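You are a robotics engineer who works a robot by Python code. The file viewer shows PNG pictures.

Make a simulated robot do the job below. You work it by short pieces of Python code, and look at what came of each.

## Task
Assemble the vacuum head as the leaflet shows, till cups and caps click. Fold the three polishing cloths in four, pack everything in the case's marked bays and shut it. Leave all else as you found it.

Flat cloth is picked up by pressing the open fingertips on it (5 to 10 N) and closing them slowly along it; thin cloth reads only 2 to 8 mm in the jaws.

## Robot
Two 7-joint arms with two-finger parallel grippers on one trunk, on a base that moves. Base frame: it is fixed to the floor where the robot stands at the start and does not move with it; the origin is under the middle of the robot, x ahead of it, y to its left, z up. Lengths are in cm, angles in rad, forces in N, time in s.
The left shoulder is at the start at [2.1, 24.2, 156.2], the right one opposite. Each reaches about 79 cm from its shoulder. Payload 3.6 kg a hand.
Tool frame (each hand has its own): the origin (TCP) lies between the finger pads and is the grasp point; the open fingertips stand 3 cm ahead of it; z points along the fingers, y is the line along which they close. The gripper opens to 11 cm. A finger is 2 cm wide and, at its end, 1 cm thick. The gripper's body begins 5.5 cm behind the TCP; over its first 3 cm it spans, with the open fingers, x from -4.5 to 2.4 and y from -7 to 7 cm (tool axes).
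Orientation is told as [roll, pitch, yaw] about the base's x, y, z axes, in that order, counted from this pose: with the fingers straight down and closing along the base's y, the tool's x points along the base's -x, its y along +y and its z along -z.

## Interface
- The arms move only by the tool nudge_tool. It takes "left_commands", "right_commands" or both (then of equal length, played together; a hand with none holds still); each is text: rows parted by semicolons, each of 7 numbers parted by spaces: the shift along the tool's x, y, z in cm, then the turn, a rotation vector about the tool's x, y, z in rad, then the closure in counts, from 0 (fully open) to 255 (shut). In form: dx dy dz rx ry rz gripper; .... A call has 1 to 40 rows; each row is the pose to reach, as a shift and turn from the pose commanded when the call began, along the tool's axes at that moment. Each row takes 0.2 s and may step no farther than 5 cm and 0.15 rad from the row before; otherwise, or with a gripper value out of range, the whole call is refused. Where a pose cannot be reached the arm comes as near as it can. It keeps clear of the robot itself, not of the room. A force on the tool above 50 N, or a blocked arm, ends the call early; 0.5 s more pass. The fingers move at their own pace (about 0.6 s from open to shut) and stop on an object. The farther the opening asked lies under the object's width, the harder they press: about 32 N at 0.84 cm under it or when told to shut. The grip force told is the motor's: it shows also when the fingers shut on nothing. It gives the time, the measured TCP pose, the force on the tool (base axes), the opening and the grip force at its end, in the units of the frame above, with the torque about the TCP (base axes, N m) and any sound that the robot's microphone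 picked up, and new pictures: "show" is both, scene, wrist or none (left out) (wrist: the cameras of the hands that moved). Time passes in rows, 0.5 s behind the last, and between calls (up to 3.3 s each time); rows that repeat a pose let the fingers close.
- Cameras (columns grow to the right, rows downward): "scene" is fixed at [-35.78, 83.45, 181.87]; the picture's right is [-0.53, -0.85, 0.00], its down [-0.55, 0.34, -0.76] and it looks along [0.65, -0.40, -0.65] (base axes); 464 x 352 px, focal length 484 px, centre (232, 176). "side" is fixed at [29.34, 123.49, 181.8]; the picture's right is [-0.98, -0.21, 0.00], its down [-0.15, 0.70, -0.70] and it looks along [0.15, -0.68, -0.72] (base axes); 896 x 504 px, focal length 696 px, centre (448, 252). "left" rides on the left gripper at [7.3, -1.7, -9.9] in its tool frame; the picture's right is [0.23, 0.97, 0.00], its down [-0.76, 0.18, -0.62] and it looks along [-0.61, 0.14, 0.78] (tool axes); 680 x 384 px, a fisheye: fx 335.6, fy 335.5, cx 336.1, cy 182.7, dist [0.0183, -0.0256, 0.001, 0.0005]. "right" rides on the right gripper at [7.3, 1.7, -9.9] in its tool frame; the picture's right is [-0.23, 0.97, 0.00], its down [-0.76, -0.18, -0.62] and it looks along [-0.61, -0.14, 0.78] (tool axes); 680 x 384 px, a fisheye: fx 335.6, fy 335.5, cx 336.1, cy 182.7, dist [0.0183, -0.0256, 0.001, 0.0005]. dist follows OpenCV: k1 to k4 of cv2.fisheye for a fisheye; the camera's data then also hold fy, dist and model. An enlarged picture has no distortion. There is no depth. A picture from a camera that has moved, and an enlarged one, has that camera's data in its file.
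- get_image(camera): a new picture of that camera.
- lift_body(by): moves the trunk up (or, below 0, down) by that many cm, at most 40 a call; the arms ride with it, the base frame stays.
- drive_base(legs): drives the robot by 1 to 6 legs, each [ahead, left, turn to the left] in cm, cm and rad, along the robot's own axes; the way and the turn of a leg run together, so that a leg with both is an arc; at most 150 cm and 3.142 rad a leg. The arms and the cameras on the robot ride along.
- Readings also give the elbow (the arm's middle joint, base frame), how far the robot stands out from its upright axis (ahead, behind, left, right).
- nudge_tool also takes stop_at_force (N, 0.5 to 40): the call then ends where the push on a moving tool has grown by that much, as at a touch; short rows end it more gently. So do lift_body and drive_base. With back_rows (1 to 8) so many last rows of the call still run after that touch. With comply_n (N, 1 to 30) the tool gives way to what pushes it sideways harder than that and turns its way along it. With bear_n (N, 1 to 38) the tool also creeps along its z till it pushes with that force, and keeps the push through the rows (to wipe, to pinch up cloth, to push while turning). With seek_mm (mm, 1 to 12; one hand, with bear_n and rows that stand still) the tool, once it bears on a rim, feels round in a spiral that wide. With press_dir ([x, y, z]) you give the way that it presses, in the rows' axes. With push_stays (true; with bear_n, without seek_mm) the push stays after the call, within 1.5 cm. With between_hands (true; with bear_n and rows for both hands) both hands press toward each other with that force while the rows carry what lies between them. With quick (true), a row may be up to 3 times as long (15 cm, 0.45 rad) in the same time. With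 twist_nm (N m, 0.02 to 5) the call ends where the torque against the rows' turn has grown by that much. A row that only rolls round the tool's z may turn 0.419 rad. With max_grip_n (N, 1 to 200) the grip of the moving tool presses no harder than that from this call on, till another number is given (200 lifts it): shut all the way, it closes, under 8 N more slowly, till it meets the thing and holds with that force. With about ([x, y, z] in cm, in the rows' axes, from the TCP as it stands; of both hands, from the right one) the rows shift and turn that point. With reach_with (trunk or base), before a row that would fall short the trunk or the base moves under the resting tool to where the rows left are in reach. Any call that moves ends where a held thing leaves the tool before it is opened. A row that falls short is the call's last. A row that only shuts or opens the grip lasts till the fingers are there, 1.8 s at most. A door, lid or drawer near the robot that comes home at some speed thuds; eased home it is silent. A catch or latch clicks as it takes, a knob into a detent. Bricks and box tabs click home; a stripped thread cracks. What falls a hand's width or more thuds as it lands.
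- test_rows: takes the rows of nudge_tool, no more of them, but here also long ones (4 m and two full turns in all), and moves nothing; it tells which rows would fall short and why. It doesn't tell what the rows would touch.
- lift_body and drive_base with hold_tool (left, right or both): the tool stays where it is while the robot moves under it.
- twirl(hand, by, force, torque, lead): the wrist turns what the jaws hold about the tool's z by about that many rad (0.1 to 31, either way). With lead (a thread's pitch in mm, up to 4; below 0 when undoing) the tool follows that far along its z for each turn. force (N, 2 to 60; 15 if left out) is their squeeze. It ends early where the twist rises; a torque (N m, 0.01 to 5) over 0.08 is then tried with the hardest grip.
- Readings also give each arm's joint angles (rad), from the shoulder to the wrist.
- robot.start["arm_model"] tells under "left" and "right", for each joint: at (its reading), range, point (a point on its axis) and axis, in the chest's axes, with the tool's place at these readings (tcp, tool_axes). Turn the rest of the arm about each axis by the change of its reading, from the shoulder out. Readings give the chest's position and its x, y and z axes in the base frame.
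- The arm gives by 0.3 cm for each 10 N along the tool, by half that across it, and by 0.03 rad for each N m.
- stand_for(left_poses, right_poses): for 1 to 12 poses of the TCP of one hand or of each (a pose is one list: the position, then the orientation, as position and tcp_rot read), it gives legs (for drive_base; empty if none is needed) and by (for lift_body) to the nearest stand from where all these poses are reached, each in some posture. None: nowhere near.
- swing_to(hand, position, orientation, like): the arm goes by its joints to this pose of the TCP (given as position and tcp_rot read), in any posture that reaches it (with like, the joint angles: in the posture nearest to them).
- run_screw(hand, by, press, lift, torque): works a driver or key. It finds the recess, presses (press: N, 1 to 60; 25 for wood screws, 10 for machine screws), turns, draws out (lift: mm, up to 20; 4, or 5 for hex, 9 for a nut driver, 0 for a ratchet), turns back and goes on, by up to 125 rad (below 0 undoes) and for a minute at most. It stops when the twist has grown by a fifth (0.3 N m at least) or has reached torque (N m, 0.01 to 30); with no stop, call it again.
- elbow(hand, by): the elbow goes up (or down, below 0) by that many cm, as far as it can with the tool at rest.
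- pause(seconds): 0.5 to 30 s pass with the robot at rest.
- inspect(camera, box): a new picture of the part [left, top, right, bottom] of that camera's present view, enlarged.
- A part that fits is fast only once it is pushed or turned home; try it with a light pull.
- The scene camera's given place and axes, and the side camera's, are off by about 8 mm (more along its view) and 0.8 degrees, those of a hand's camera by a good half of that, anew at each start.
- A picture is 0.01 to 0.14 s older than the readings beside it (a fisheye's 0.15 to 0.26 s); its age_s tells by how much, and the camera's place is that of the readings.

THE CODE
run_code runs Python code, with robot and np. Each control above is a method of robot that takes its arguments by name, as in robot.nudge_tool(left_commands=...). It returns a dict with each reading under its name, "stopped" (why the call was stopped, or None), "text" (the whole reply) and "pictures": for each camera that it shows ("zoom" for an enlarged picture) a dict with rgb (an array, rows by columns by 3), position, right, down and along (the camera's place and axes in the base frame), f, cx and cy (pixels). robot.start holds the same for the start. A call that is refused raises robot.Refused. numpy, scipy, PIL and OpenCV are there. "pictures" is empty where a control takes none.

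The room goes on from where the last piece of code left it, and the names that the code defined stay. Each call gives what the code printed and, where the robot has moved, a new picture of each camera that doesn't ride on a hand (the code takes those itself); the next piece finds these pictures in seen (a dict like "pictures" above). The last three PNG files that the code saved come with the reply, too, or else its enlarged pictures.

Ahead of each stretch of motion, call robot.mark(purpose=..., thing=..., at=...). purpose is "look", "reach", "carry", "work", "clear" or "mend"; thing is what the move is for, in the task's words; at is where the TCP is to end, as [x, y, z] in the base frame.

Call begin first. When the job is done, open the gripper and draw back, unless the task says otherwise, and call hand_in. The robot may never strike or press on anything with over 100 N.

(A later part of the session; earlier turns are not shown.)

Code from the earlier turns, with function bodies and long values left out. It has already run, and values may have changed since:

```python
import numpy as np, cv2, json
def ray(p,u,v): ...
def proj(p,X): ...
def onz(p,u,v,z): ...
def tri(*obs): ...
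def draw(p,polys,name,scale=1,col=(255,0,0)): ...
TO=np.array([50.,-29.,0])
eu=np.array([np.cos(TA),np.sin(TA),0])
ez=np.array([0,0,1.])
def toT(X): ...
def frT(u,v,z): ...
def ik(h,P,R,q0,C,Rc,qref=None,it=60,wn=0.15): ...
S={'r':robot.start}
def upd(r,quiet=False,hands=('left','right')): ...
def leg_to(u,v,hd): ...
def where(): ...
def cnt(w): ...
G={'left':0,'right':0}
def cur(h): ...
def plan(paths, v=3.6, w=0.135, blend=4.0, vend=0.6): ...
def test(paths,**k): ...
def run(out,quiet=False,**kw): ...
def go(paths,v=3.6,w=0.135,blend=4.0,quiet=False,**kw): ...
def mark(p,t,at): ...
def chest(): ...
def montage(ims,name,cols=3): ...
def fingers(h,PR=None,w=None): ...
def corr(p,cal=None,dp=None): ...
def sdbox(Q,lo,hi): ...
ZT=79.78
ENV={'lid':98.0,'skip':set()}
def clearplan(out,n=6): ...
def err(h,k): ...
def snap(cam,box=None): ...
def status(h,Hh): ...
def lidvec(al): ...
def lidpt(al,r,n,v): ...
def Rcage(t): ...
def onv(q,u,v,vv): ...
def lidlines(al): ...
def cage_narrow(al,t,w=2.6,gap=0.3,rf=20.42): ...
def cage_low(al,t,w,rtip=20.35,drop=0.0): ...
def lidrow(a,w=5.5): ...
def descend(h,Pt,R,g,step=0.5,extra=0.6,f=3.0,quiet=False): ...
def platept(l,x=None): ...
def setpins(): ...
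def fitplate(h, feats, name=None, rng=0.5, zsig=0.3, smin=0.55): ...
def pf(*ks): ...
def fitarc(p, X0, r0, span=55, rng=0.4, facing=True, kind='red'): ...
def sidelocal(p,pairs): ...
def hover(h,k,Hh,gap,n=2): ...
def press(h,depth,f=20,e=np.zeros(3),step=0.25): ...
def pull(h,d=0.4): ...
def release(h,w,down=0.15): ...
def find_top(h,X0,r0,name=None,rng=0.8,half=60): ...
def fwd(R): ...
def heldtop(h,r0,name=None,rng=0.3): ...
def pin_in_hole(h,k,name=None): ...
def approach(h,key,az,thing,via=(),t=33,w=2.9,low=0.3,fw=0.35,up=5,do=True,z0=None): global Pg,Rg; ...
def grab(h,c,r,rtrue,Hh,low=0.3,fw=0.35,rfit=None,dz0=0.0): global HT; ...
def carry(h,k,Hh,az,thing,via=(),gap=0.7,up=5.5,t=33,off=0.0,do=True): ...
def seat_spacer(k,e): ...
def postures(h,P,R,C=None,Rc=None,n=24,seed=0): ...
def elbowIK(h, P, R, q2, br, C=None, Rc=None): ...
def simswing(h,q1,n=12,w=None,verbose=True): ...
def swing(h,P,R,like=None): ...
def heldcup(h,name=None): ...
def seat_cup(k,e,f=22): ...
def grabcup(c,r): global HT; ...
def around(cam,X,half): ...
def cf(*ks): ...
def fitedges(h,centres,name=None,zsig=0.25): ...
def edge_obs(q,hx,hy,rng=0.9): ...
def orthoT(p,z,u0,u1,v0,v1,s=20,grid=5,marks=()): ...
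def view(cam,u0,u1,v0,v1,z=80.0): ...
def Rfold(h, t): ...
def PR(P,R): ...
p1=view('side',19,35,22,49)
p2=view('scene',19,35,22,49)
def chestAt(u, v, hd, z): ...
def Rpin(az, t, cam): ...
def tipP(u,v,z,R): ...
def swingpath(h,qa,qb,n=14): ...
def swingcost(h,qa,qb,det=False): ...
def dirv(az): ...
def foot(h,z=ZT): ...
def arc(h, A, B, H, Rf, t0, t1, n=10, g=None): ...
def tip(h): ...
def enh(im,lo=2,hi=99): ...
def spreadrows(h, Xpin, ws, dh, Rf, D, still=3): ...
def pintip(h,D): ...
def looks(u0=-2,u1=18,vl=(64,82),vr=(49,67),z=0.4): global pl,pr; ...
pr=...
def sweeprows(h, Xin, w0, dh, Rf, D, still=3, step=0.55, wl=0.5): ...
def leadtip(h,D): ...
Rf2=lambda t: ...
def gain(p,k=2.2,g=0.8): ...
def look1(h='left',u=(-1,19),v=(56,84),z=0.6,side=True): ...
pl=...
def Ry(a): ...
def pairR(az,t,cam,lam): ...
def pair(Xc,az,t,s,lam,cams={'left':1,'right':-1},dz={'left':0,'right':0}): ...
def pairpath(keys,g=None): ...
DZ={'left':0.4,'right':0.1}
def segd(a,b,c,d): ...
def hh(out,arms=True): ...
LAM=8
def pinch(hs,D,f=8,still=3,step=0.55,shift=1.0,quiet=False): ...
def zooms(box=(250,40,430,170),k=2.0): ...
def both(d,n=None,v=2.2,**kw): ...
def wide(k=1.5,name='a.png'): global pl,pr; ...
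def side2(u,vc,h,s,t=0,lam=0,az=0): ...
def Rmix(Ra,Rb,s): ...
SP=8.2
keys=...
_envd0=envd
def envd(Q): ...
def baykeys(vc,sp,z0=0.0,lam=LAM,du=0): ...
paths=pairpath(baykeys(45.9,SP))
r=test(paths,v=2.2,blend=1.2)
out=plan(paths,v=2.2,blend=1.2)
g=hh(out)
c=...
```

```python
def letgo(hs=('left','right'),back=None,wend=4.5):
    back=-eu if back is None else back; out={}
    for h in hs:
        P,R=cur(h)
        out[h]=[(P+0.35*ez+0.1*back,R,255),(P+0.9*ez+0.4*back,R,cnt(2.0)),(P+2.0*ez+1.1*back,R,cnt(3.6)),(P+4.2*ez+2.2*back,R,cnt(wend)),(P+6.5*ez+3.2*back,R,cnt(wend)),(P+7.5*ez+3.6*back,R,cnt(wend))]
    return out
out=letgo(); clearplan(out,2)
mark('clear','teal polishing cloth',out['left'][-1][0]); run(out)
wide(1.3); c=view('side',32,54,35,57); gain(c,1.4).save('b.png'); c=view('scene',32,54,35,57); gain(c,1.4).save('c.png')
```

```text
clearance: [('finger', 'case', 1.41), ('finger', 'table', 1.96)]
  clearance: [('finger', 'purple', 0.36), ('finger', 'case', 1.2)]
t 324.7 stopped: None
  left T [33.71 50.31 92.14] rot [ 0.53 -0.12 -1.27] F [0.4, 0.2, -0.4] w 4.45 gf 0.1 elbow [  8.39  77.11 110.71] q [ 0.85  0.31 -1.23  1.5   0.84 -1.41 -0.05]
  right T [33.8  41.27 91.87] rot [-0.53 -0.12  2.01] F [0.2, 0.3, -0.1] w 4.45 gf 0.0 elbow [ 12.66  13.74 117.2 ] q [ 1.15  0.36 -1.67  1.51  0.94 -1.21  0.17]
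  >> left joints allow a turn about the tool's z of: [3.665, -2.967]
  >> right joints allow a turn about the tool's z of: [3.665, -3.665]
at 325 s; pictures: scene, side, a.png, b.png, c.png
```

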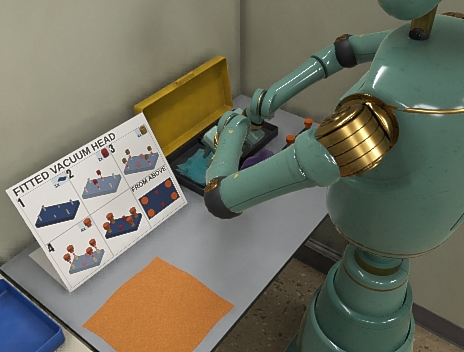

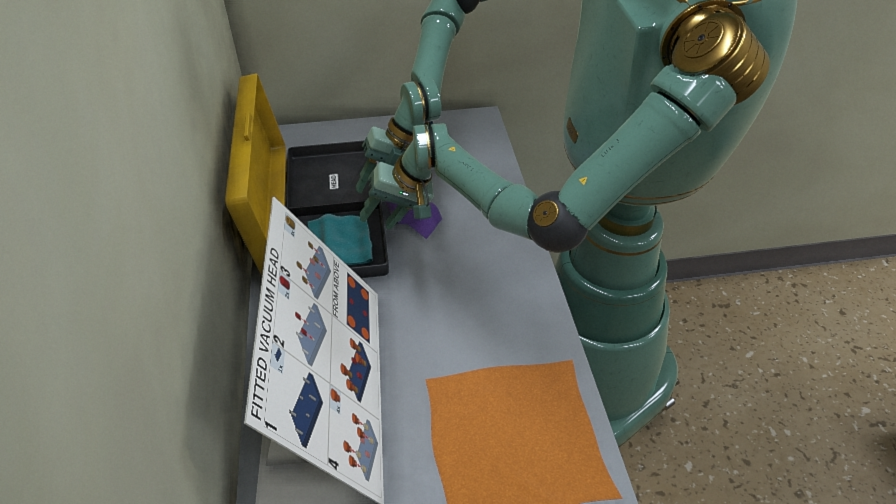

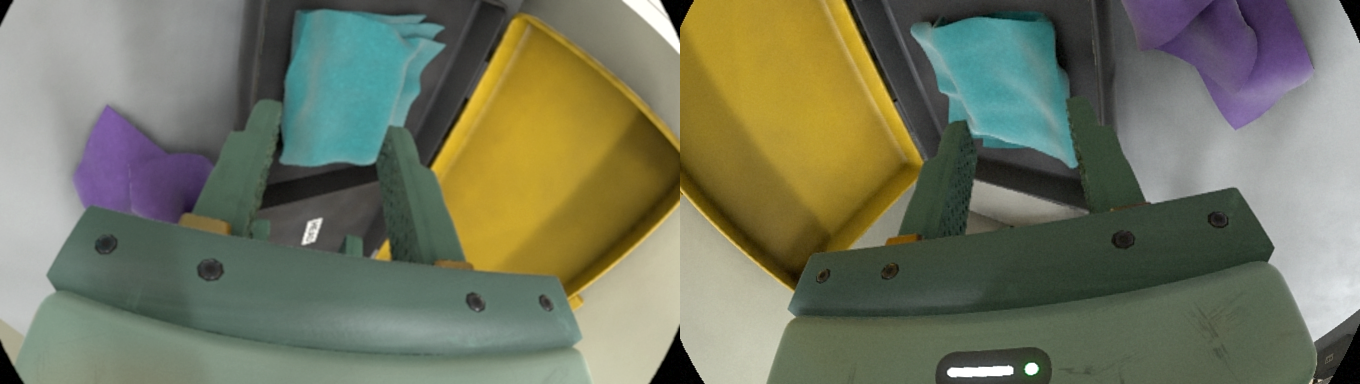

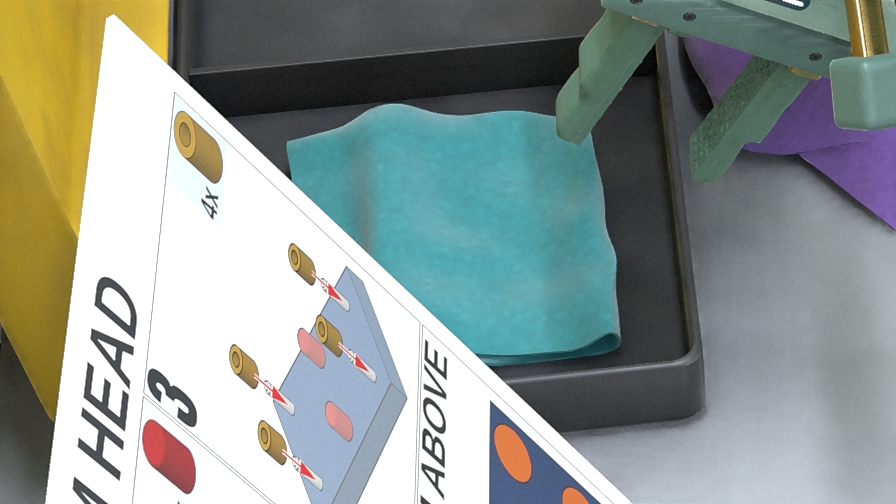

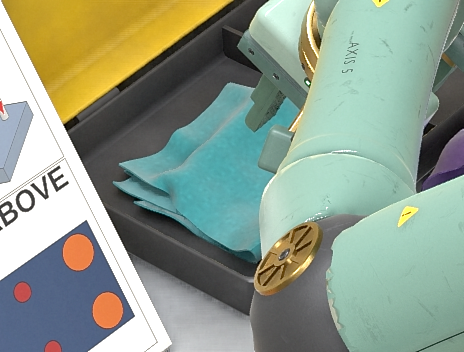

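```python
a=orthoT(pl,81.2,32,54,35,57,s=30,grid=2); b=orthoT(corr(c),81.2,32,54,35,57,s=30,grid=2) if False else orthoT(c,81.2,32,54,35,57,s=30,grid=2)
montage([a,b],'a.png',2)
a=snap('left',[60,90,230,240]); b=snap('right',[420,0,650,140]); montage([gain(a,1.5),gain(b,1.5)],'b.png',2)
```

```text
at 325 s; pictures: a.png, b.png
```

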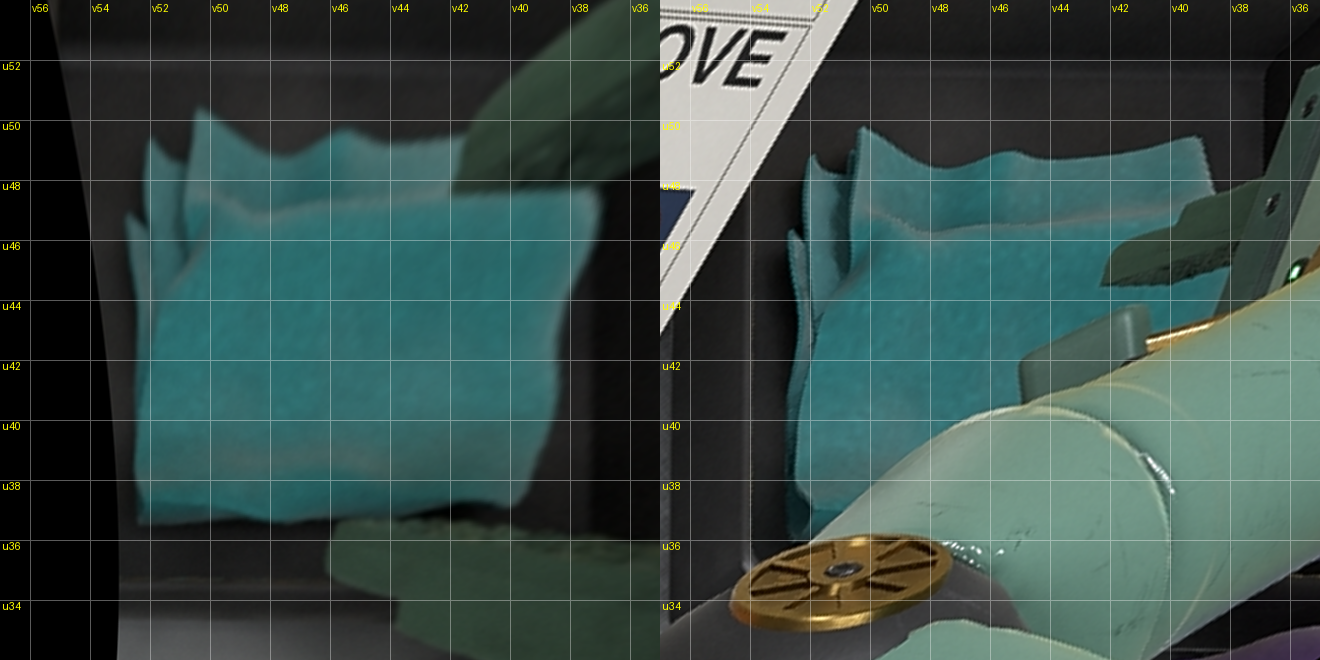

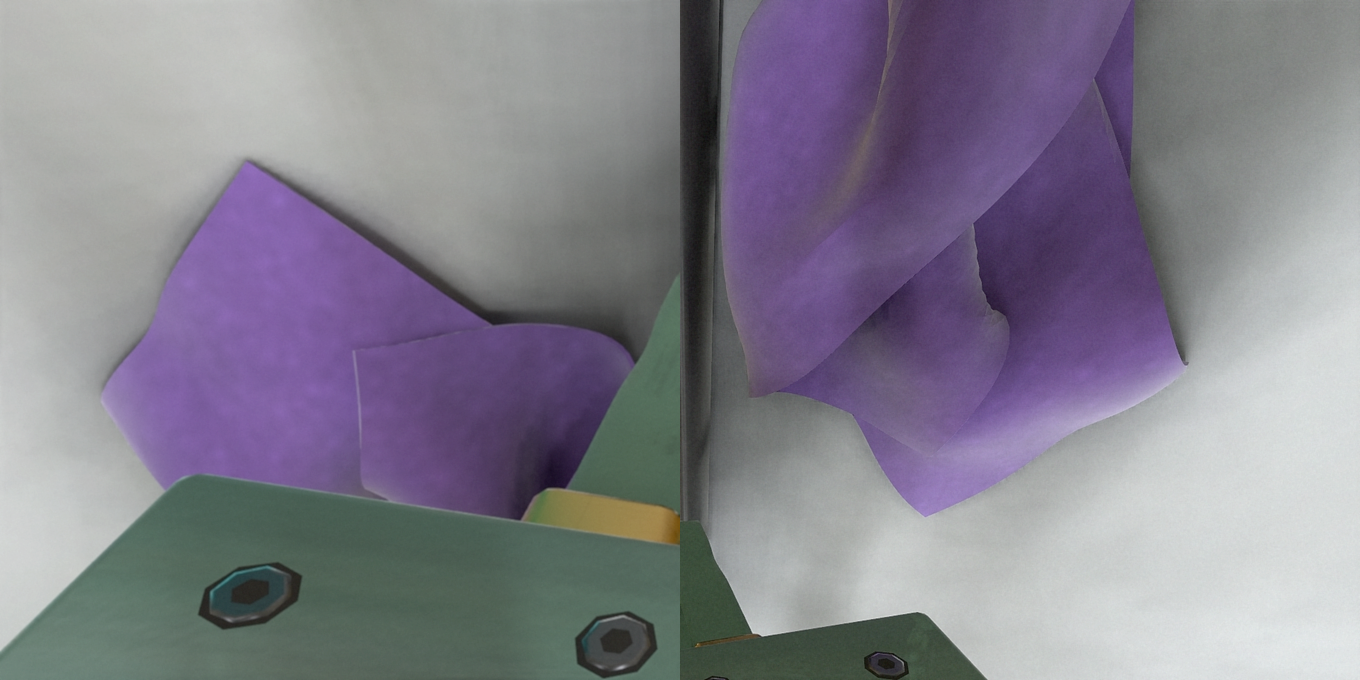

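```python
RC=Rpin(25,0,-1); RA=Rpin(-88,0,-1)
print(toT(TO+RA[:,0]*1),toT(TO+RC[:,0]))
Pl,Rl=cur('left'); Pr,Rr=cur('right')
paths={'left':[(frT(28,50,92),Rmix(Rl,RA,0.45),None),(frT(23.5,46.5,90.5),RA,cnt(4.0))],
       'right':[(frT(28,32,93),Rmix(Rr,RC,0.5),None),(frT(23.3,27,90.5),RC,cnt(4.0))]}
r=test(paths); out=plan(paths); g=hh(out); clearplan(out,3)
if 'every row' in r['text'] and g[0]>1.5:
    mark('reach','purple polishing cloth',paths['right'][-1][0]); run(out)
    wide(1.3); a=around('left',frT(27,40,81.5),95); b=around('right',frT(27,30,81.5),95); montage([gain(a,1.6),gain(b,1.6)],'b.png',2)
```

```text
[-1.   -0.03  0.  ] [ 0.42 -0.91  0.  ]
15 rows: every row is in reach
  hand-hand gap (2.64, 0) forearm gap (4.73, 0)
  clearance: [('finger', 'purple', 3.0), ('finger', 'case', 4.87), ('finger', 'table', 7.72)]
  clearance: [('finger', 'purple', 3.0), ('finger', 'cupNL', 3.6), ('finger', 'cupFL', 4.67)]
t 328.1 stopped: None
  left T [23.46 46.58 90.47] rot [ 0.01 -0.    0.4 ] F [0.5, 0.3, -0.4] w 4.18 gf 0.0 elbow [  2.74  66.23 105.09] q [ 0.56 -0.07 -0.76  1.41  1.14 -2.3   1.67]
  right T [23.25 26.93 90.5 ] rot [ 0.   -0.    2.38] F [0.3, 0.3, -0.1] w 4.15 gf 0.0 elbow [ 10.03   4.24 121.81] q [ 1.28  0.69 -1.81  1.73  1.6  -1.38 -0.47]
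  >> left joints allow a turn about the tool's z of: [4.712, -0.873]
  >> right joints allow a turn about the tool's z of: [3.491, -2.443]
at 328 s; pictures: scene, side, a.png, b.png
```

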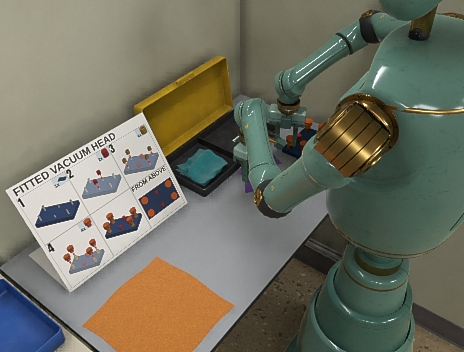

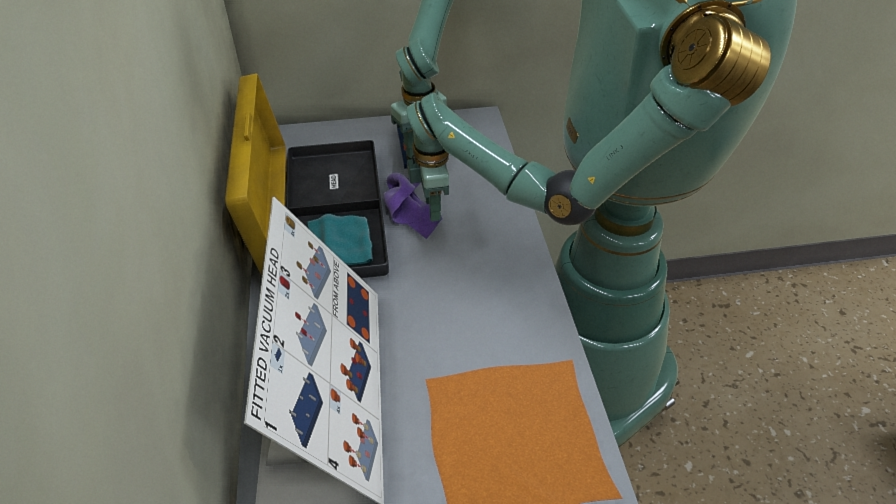

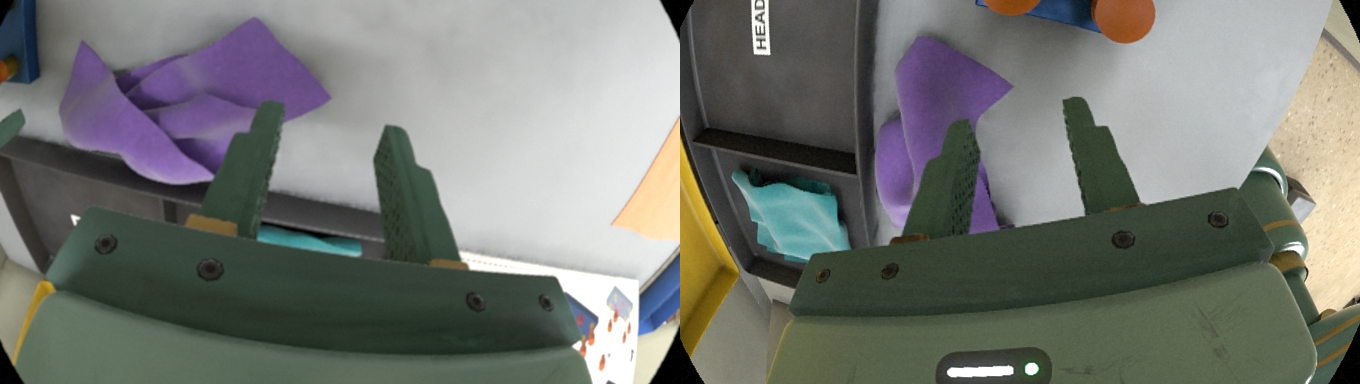

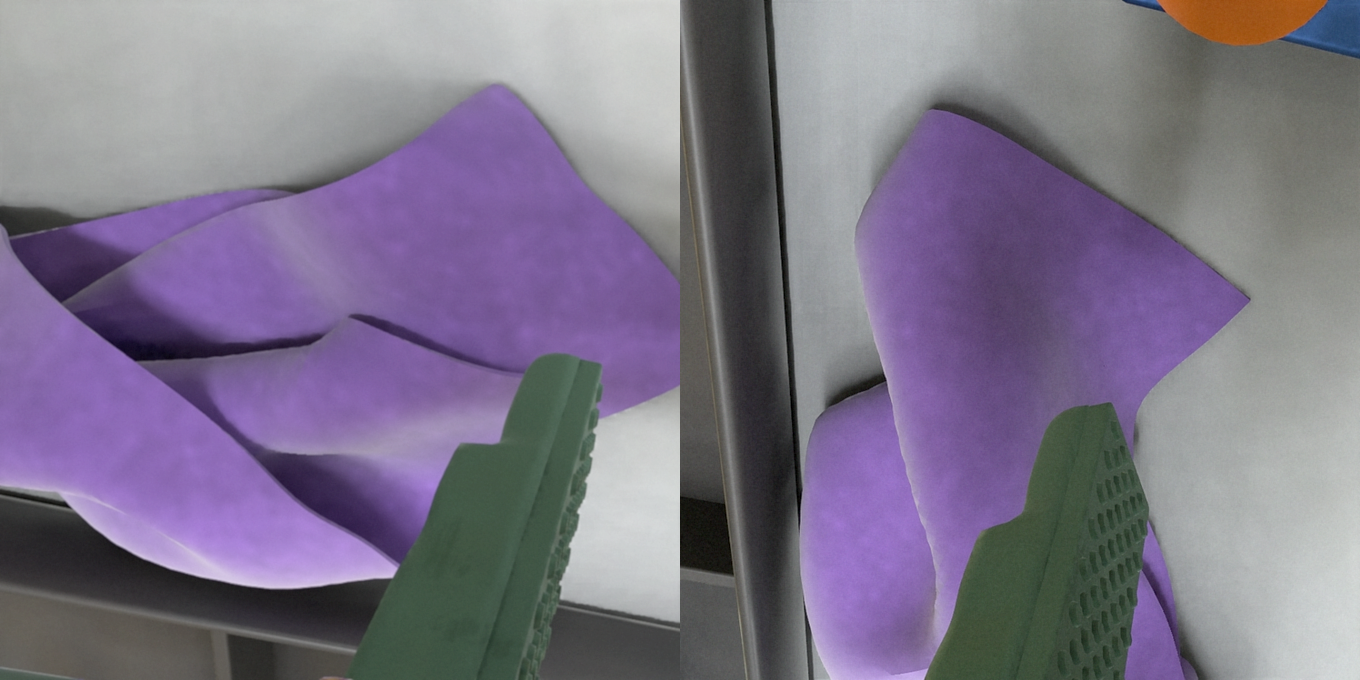

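```python
for n,s_,c_ in(('B',(497,350),(193,233)),('K',(499,275),(235,199)),('C',(500,150),(349,144)),('A',(527,438),(186,287)),('loop',(356,322),(136,183)),('arch',(470,180),(276,138)),('Afold',(605,340),(276,270))):
    X,e=tri((p1,*s_),(p2,*c_)); print(n,toT(X),e)
a=corr(a) if 'cam' in a else a; b=corr(b)
print('C right cam',toT(onz(b,1250-680,298,ZT+0.2)),toT(onz(b,935-680,110,ZT+1.0)))
print('A left cam',toT(onz(pl,330,98,ZT+0.2)),'C left cam',toT(onz(pl,82,41,ZT+0.2)))
orthoT(pl,ZT+0.3,17,35,22,50,s=30,grid=2,marks=foot('left')).save('a.png')
orthoT(pr,ZT+0.3,17,35,20,40,s=30,grid=2,marks=foot('right')).save('b.png')
```

```text
B [25.39 43.   81.57] [0.1, 0.1]
K [24.77 39.27 82.2 ] [0.03, 0.03]
C [23.35 28.04 79.72] [0.05, 0.05]
A [24.55 45.06 78.66] [0.37, 0.37]
loop [31.01 41.13 81.89] [0.19, 0.19]
arch [25.33 33.92 83.18] [0.07, 0.07]
Afold [20.54 40.93 79.52] [0.1, 0.1]
C right cam [23.31 28.04 79.98] [29.75 25.42 80.78]
A left cam [25.05 46.84 79.98] C left cam [23.76 28.33 79.98]
at 328 s; pictures: a.png, b.png
```

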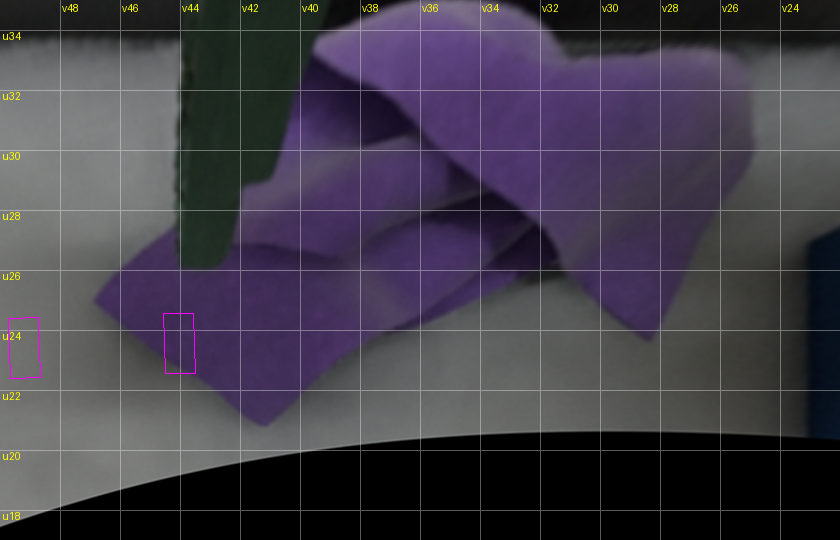

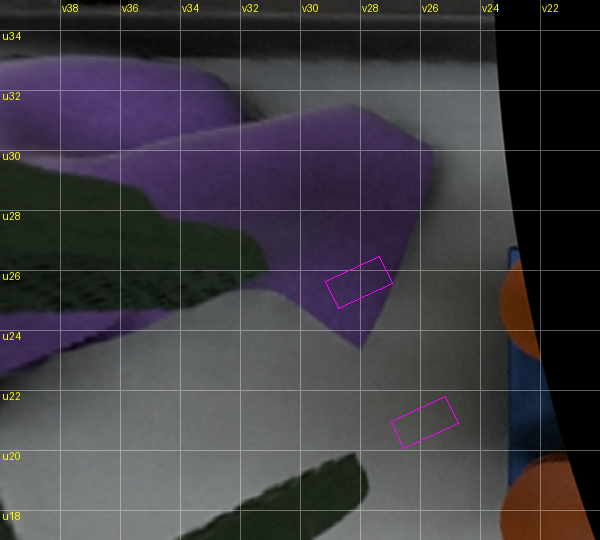

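```python
def elbows(out,q0=None,pr=True):
    C,Rc=chest(); res={}
    for h,rows in out.items():
        q=np.array(S['r'][h+'_joint angles']) if q0 is None or h not in q0 else q0[h]; E=[]; em=0
        for P,R,g in rows: q,e,pts=ik(h,P,R,q,C,Rc,it=30); E.append(toT(pts[3])); em=max(em,e)
        E=np.array(E); res[h]=q
        if pr: print(' ',h,'elbow v min %.1f max %.1f z min %.1f'%(E[:,1].min(),E[:,1].max(),E[:,2].min()),'end',E[-1],q.round(2),'err %.2f'%em)
    return res
DC=dirv(17); RfC=lambda t:Rpin(17,t,-1); Cc=frT(23.33,28.05,ZT); XC=Cc+3.3*DC+0.25*ez
Bc=frT(25.45,43.05,81.6); DB=dirv(-50); RB=Rpin(40,0,1); PB=Bc+0.9*DB; PB[2]=80.8+3
print(toT(TO+RB[:,0]))
PC0,RC0,_=sweeprows('right',XC,4.5,0.12,RfC,DC)[0]
full={'left':[(PB+4*ez,RB,cnt(5.4)),(PB,None,None),(PB+6*ez,None,None)]+[(*k['left'],None) for k in (side2(18,44,17,19),side2(10,49,27,22))],
      'right':[(PC0+5*ez,RC0,cnt(4.5)),(PC0,None,None),(PC0+6*ez,None,None)]+[(*k['right'],None) for k in (side2(18,44,17,19),side2(10,49,27,22))]}
out=plan(full); elbows(out); hh(out)
P,R=cur('right')
for q2 in (0.55,0.4,0.25):
    q,el=elbowIK('right',P,R,q2,-1); print(q2,q.round(2),el); elbows({'right':out['right']},{'right':q})
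```

```text
[-0.64  0.77  0.  ]
  left elbow v min 63.5 max 87.1 z min 105.5 end [  9.36  87.1  119.06] [ 1.1   0.65 -1.12  2.44  2.39 -2.55  1.1 ] err 0.00
  right elbow v min 4.4 max 9.9 z min 118.6 end [ 14.73   9.94 134.16] [ 1.75  0.49 -1.78  2.33  2.05 -1.66  0.77] err 0.00
  hand-hand gap (4.04, 7) forearm gap (4.33, 7)
0.55 [ 0.59  0.55 -0.85  1.73  1.46 -2.07 -0.51] [  1.77   7.53 108.42]
  right elbow v min 7.7 max 10.5 z min 106.6 end [ 13.    10.47 120.44] [ 1.22  0.47 -1.28  2.33  2.29 -2.42  1.14] err 0.00
0.4 [ 0.45  0.4  -0.6   1.73  1.38 -2.28 -0.55] [ -0.72  11.33 105.01]
  right elbow v min 9.9 max 14.2 z min 104.0 end [ 12.45  11.03 118.66] [ 1.15  0.44 -1.22  2.33  2.37 -2.56  1.23] err 0.00
0.25 [ 0.36  0.25 -0.41  1.73  1.29 -2.43 -0.62] [ -2.47  15.37 102.94]
  right elbow v min 10.1 max 21.1 z min 101.8 end [ 12.33  11.16 118.29] [ 1.13  0.44 -1.2   2.33  2.39 -2.59  1.25] err 0.00
at 328 s; pictures: none, as the robot has not moved
```

```python
paths={'left':[(PB+5*ez,RB,cnt(5.4)),(PB+2.2*ez,None,None)],'right':[(PC0+5.5*ez,RC0,cnt(4.5)),(PC0+3.2*ez,None,None)]}
r=test(paths,v=2.5); out=plan(paths,v=2.5); hh(out); elbows(out)
mark('reach','purple polishing cloth',PB); run(out)
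wide(1.3)
a=corr(snap('left',[230,20,450,200])); b=corr(snap('right',[230,20,450,200]))
def gp(p,k): q=dict(p); q['rgb']=np.array(gain(p,k)); return q
montage([draw(gp(a,1.6),[Bc]+foot('left',81.6),None),draw(gp(b,1.6),[Cc]+foot('right'),None)],'b.png',2)
```

```text
10 rows: every row is in reach
  hand-hand gap (4.04, 8) forearm gap (4.32, 8)
  left elbow v min 63.6 max 66.2 z min 105.4 end [  6.76  63.59 108.88] [ 0.76 -0.14 -1.    0.99  1.09 -1.85  0.59] err 0.00
  right elbow v min 4.4 max 6.7 z min 119.1 end [ 10.39   6.65 119.06] [ 1.19  0.6  -1.81  1.58  1.5  -1.29 -0.38] err 0.00
t 330.4 stopped: None
  left T [26.13 42.29 86.06] rot [-0.  -0.  -0.5] F [0.3, 0.7, -0.2] w 5.37 gf 0.1 elbow [  6.63  63.52 108.81] q [ 0.75 -0.14 -0.98  1.    1.08 -1.85  0.59]
  right T [24.3  28.38 86.12] rot [-0.02  0.    2.24] F [0.2, 0.3, 0.1] w 4.45 gf 0.1 elbow [ 10.33   6.7  119.  ] q [ 1.19  0.6  -1.81  1.58  1.5  -1.29 -0.37]
  >> left joints allow a turn about the tool's z of: [3.665, -1.92]
  >> right joints allow a turn about the tool's z of: [3.316, -2.618]
at 330 s; pictures: scene, side, a.png, b.png
```

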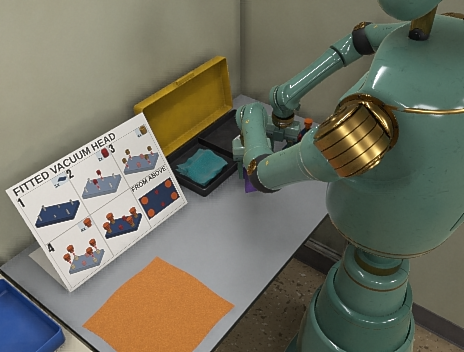

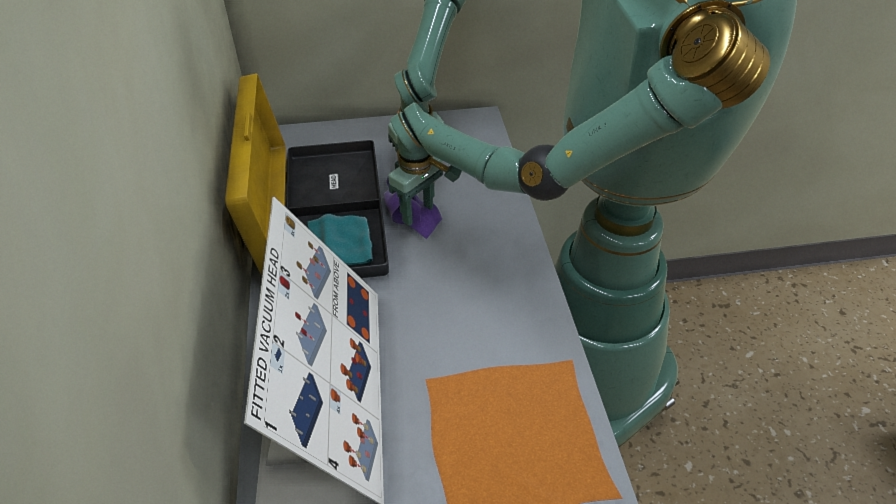

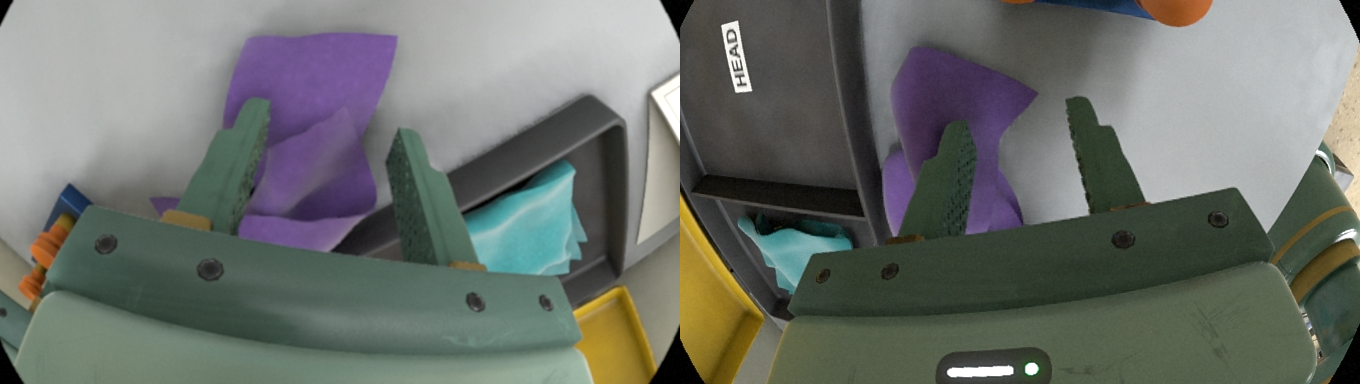

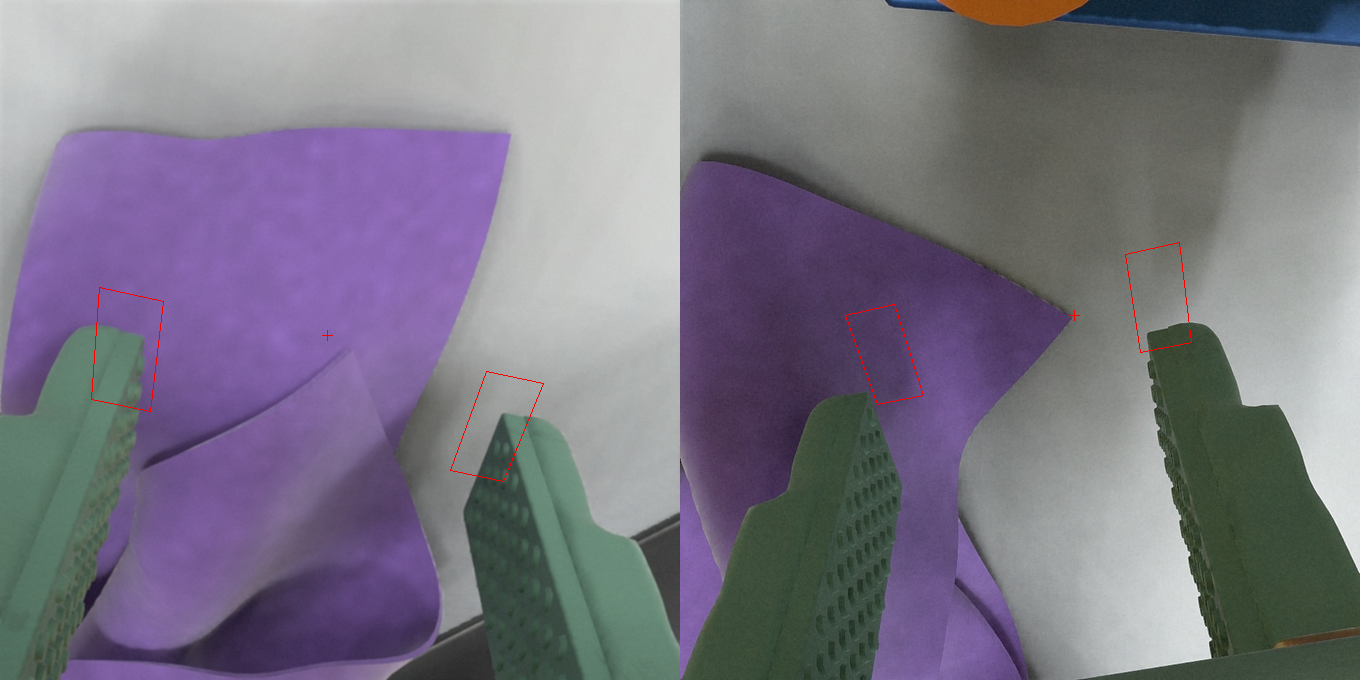

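```python
PB2=PB+0.35*DB+0.1*dirv(40)
Pl,Rl=cur('left'); Pr,Rr=cur('right'); PCe=PC0+0.5*ez
ss=(0.3,0.65,0.9,1,1)
out={'left':[(Pl+(PB2-Pl)*s,RB,G['left']) for s in ss]+[(PB2,RB,cnt(w)) for w in (4.4,3.3,2.2,1.2,0,0)],
     'right':[(Pr+(PCe-Pr)*s,RC0,G['right']) for s in np.r_[np.linspace(0.1,1,9),1,1]]}
mark('reach','purple polishing cloth',PB2); r=run(out)
a=snap('left',[230,20,450,200]); b=snap('right',[230,20,450,200]); montage([gain(a,1.6),gain(b,1.6)],'b.png',2)
```

```text
t 333.2 stopped: None
  left T [26.28 42.21 83.76] rot [-0.01  0.   -0.51] F [0.6, 0.4, 0.4] w 0.44 gf 16.8 elbow [  6.69  62.54 109.12] q [ 0.76 -0.17 -1.    0.88  1.03 -1.73  0.5 ]
  right T [24.24 28.4  83.51] rot [-0.02  0.    2.25] F [0.0, 0.3, 0.1] w 4.45 gf 0.1 elbow [ 10.4    7.64 117.81] q [ 1.15  0.56 -1.83  1.5   1.47 -1.22 -0.42]
  >> left joints allow a turn about the tool's z of: [3.491, -1.92]
  >> right joints allow a turn about the tool's z of: [3.491, -2.443]
at 333 s; pictures: scene, side, b.png
```

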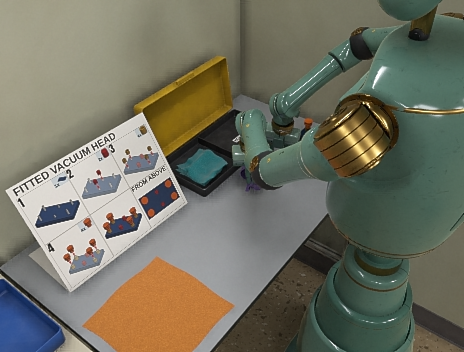

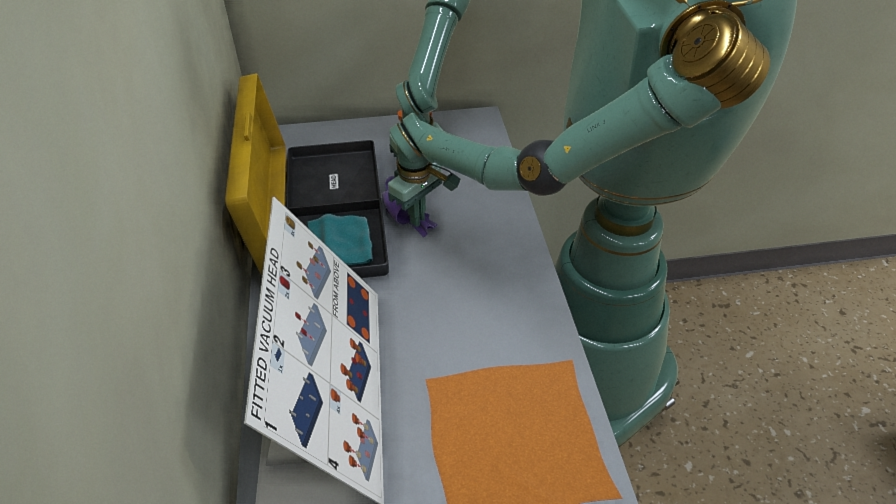

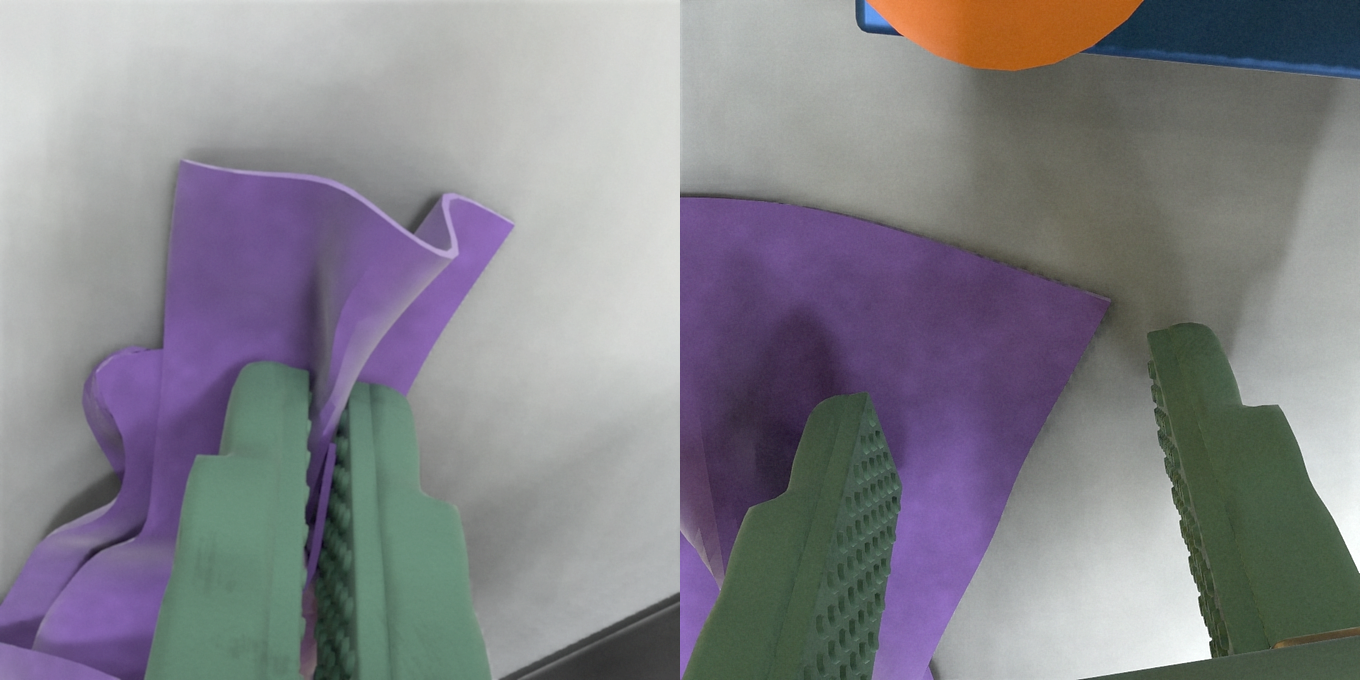

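```python
mark('reach','purple polishing cloth',PC0)
r=run({'right':sweeprows('right',XC+ez*(leadtip('right',DC)[2]-XC[2]),4.5,0.12,RfC,DC)},bear_n=8)
Pl,Rl=cur('left'); mark('mend','purple polishing cloth',Pl+0.8*ez)
r=run({'left':[(Pl,Rl,cnt(2.5)),(Pl+0.3*ez,Rl,cnt(4.5)),(Pl+0.8*ez,Rl,cnt(4.5))]})
a=corr(snap('left',[230,20,450,200])); b=snap('right',[230,20,450,200]); montage([gain(a,1.6),gain(b,1.6)],'b.png',2)
c=corr(around('side',frT(26,42,81),26)); gain(c,1.5).save('c.png')
```

```text
t 335.9 stopped: None
  right T [26.14 28.89 83.03] rot [-0.05 -0.01  2.24] F [-0.5, 0.6, 5.7] w 0.75 gf 17.2 elbow [ 10.67   8.61 117.29] q [ 1.14  0.53 -1.81  1.42  1.46 -1.18 -0.47]
  >> right joints allow a turn about the tool's z of: [3.491, -2.443]
t 337.1 stopped: None
  left T [26.28 42.18 84.61] rot [-0.01  0.   -0.51] F [0.1, 0.4, -0.3] w 4.49 gf 0.0 elbow [  6.7   62.85 109.  ] q [ 0.76 -0.16 -0.99  0.91  1.05 -1.77  0.53]
  >> left joints allow a turn about the tool's z of: [3.491, -1.92]
at 337 s; pictures: scene, side, b.png, c.png
```

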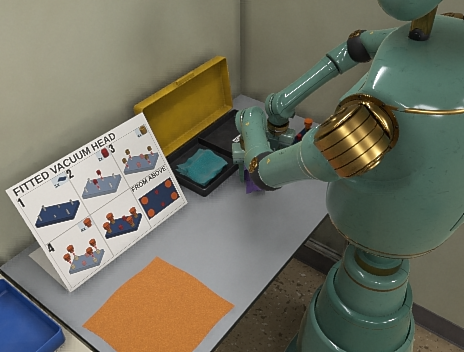

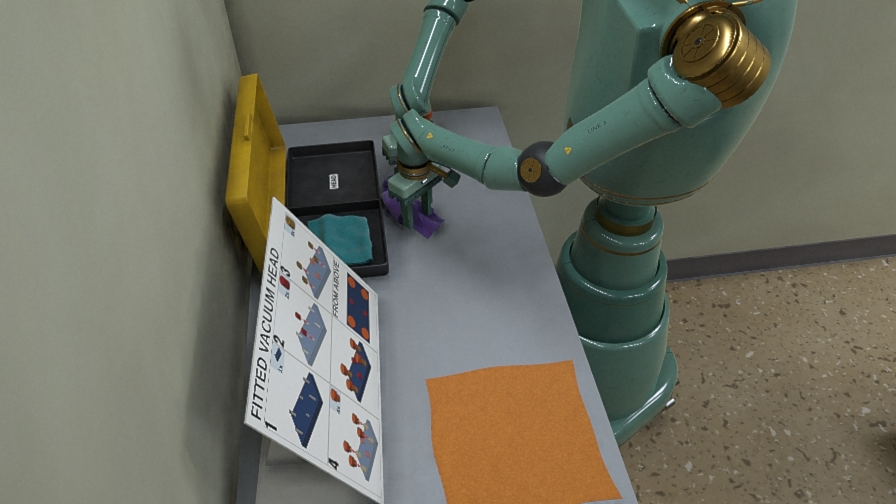

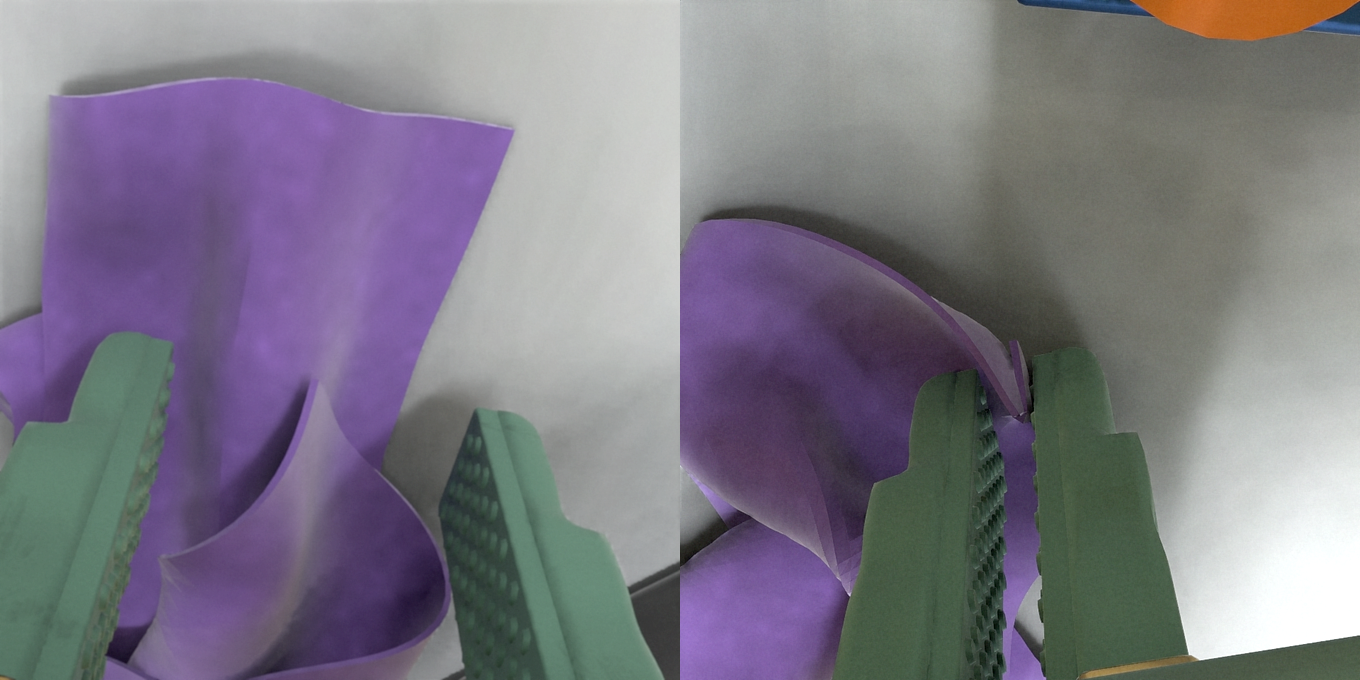

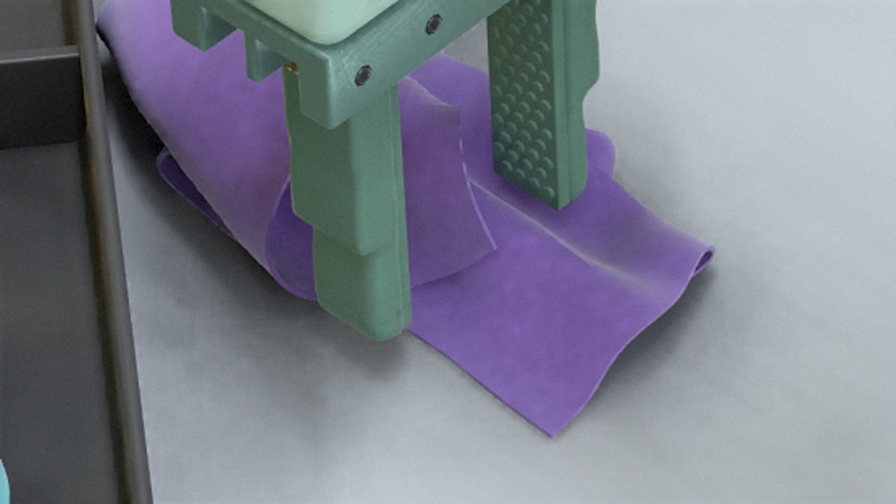

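```python
for n,l_,s_ in(('B',(315,378),(495,248)),('K',(160,557),(458,110)),('A',(514,128),(553,436)),('Afold',(50,96),(714,250))):
    X,e=tri((a,*l_),(c,*s_)); P,R=cur('left'); print(n,toT(X),e,'tool',(R.T@(X-P)).round(2))
# where is the ridge of the lower layer
for s_ in((475,185),(560,240),(620,275)):
    o,d=ray(c,*s_); print([ (z,proj(a,onz(c,*s_,z)).round(0)) for z in (80.2,80.8,81.4)])
```

```text
B [25.22 43.   82.04] [0.12, 0.12] tool [ 1.31 -0.28  2.57]
K [25.57 39.93 83.44] [0.15, 0.15] tool [-1.28 -1.98  1.18]
A [24.59 46.97 80.07] [0.15, 0.15] tool [4.76 1.79 4.53]
Afold [20.33 42.13 80.37] [0.13, 0.13] tool [ 3.76 -4.58  4.27]
[(80.2, array([134., 443.])), (80.8, array([158., 444.])), (81.4, array([185., 444.]))]
[(80.2, array([155., 303.])), (80.8, array([183., 297.])), (81.4, array([214., 291.]))]
[(80.2, array([166., 190.])), (80.8, array([197., 179.])), (81.4, array([231., 166.]))]
at 337 s; pictures: none, as the robot has not moved
```

```python
Pl,Rl=cur('left'); Q=Pl+Rl@np.array([0.3,-0.2,0.1])
mark('reach','purple polishing cloth',Q)
r=run({'left':[(Q,Rl,G['left'])]+[(Q,Rl,cnt(w)) for w in (3.3,2.2,1.2,0,0)]})
a=corr(snap('left',[230,20,450,200])); c=corr(around('side',frT(26,42,81),26)); gain(a,1.6).save('b.png'); gain(c,1.5).save('c.png')
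```

```text
t 343.8 stopped: None
  left T [25.9  42.32 84.47] rot [-0.01  0.   -0.51] F [0.4, 0.4, 0.0] w 0.48 gf 8.4 elbow [  6.46  63.05 108.71] q [ 0.74 -0.15 -0.99  0.94  1.05 -1.78  0.54]
  >> left joints allow a turn about the tool's z of: [3.665, -1.92]
at 344 s; pictures: scene, side, b.png, c.png
```

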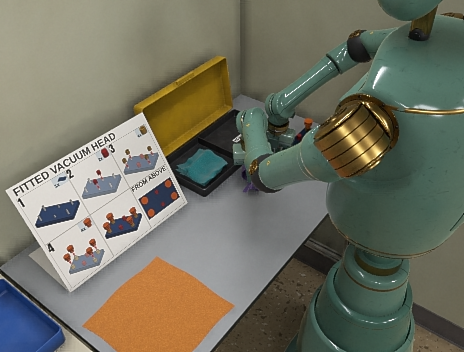

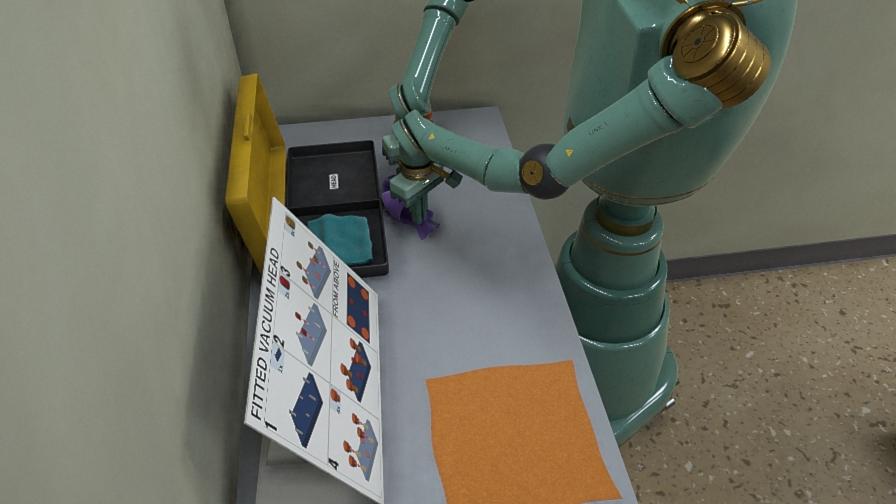

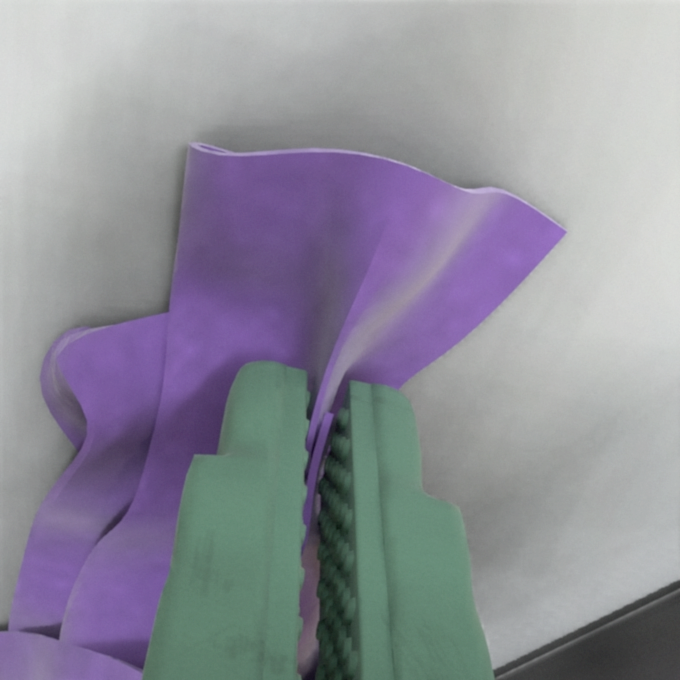

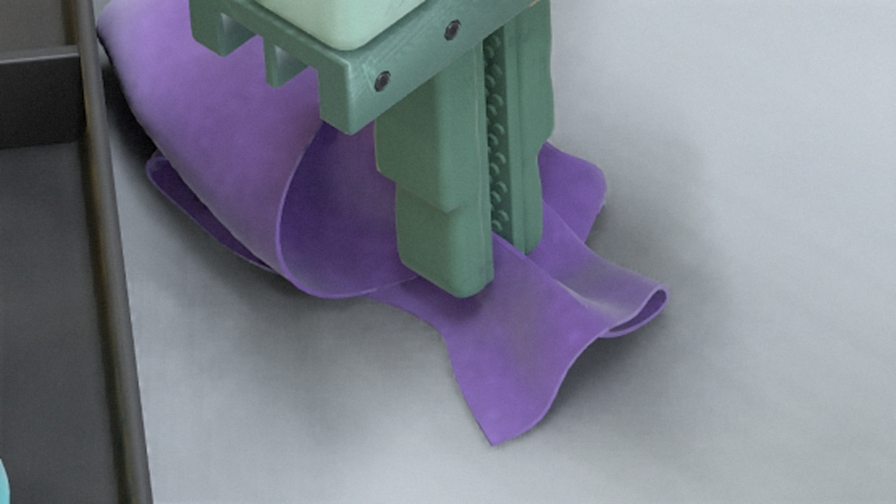

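```python
Pl,Rl=cur('left'); Q=Pl+Rl@np.array([-0.2,-0.3,-0.8]); mark('mend','purple polishing cloth',Q)
r=run({'left':[(Pl,Rl,cnt(2.5)),(Pl+Rl@[0,-.3,0],Rl,cnt(5)),(Q,Rl,cnt(5)),(Q,Rl,cnt(5))]})
a=corr(snap('left',[230,20,450,200])); c=corr(around('side',frT(26,42,81),26)); gain(a,1.6).save('b.png'); draw(gp(c,1.5),fingers('left'),'c.png')
```

```text
t 345.1 stopped: None
  left T [25.8  41.95 85.25] rot [-0.    0.   -0.51] F [0.5, 0.7, -0.2] w 5.0 gf 0.0 elbow [  6.46  63.05 108.71] q [ 0.74 -0.16 -0.99  0.96  1.05 -1.82  0.57]
  >> left joints allow a turn about the tool's z of: [3.665, -1.745]
at 345 s; pictures: scene, side, b.png, c.png
```

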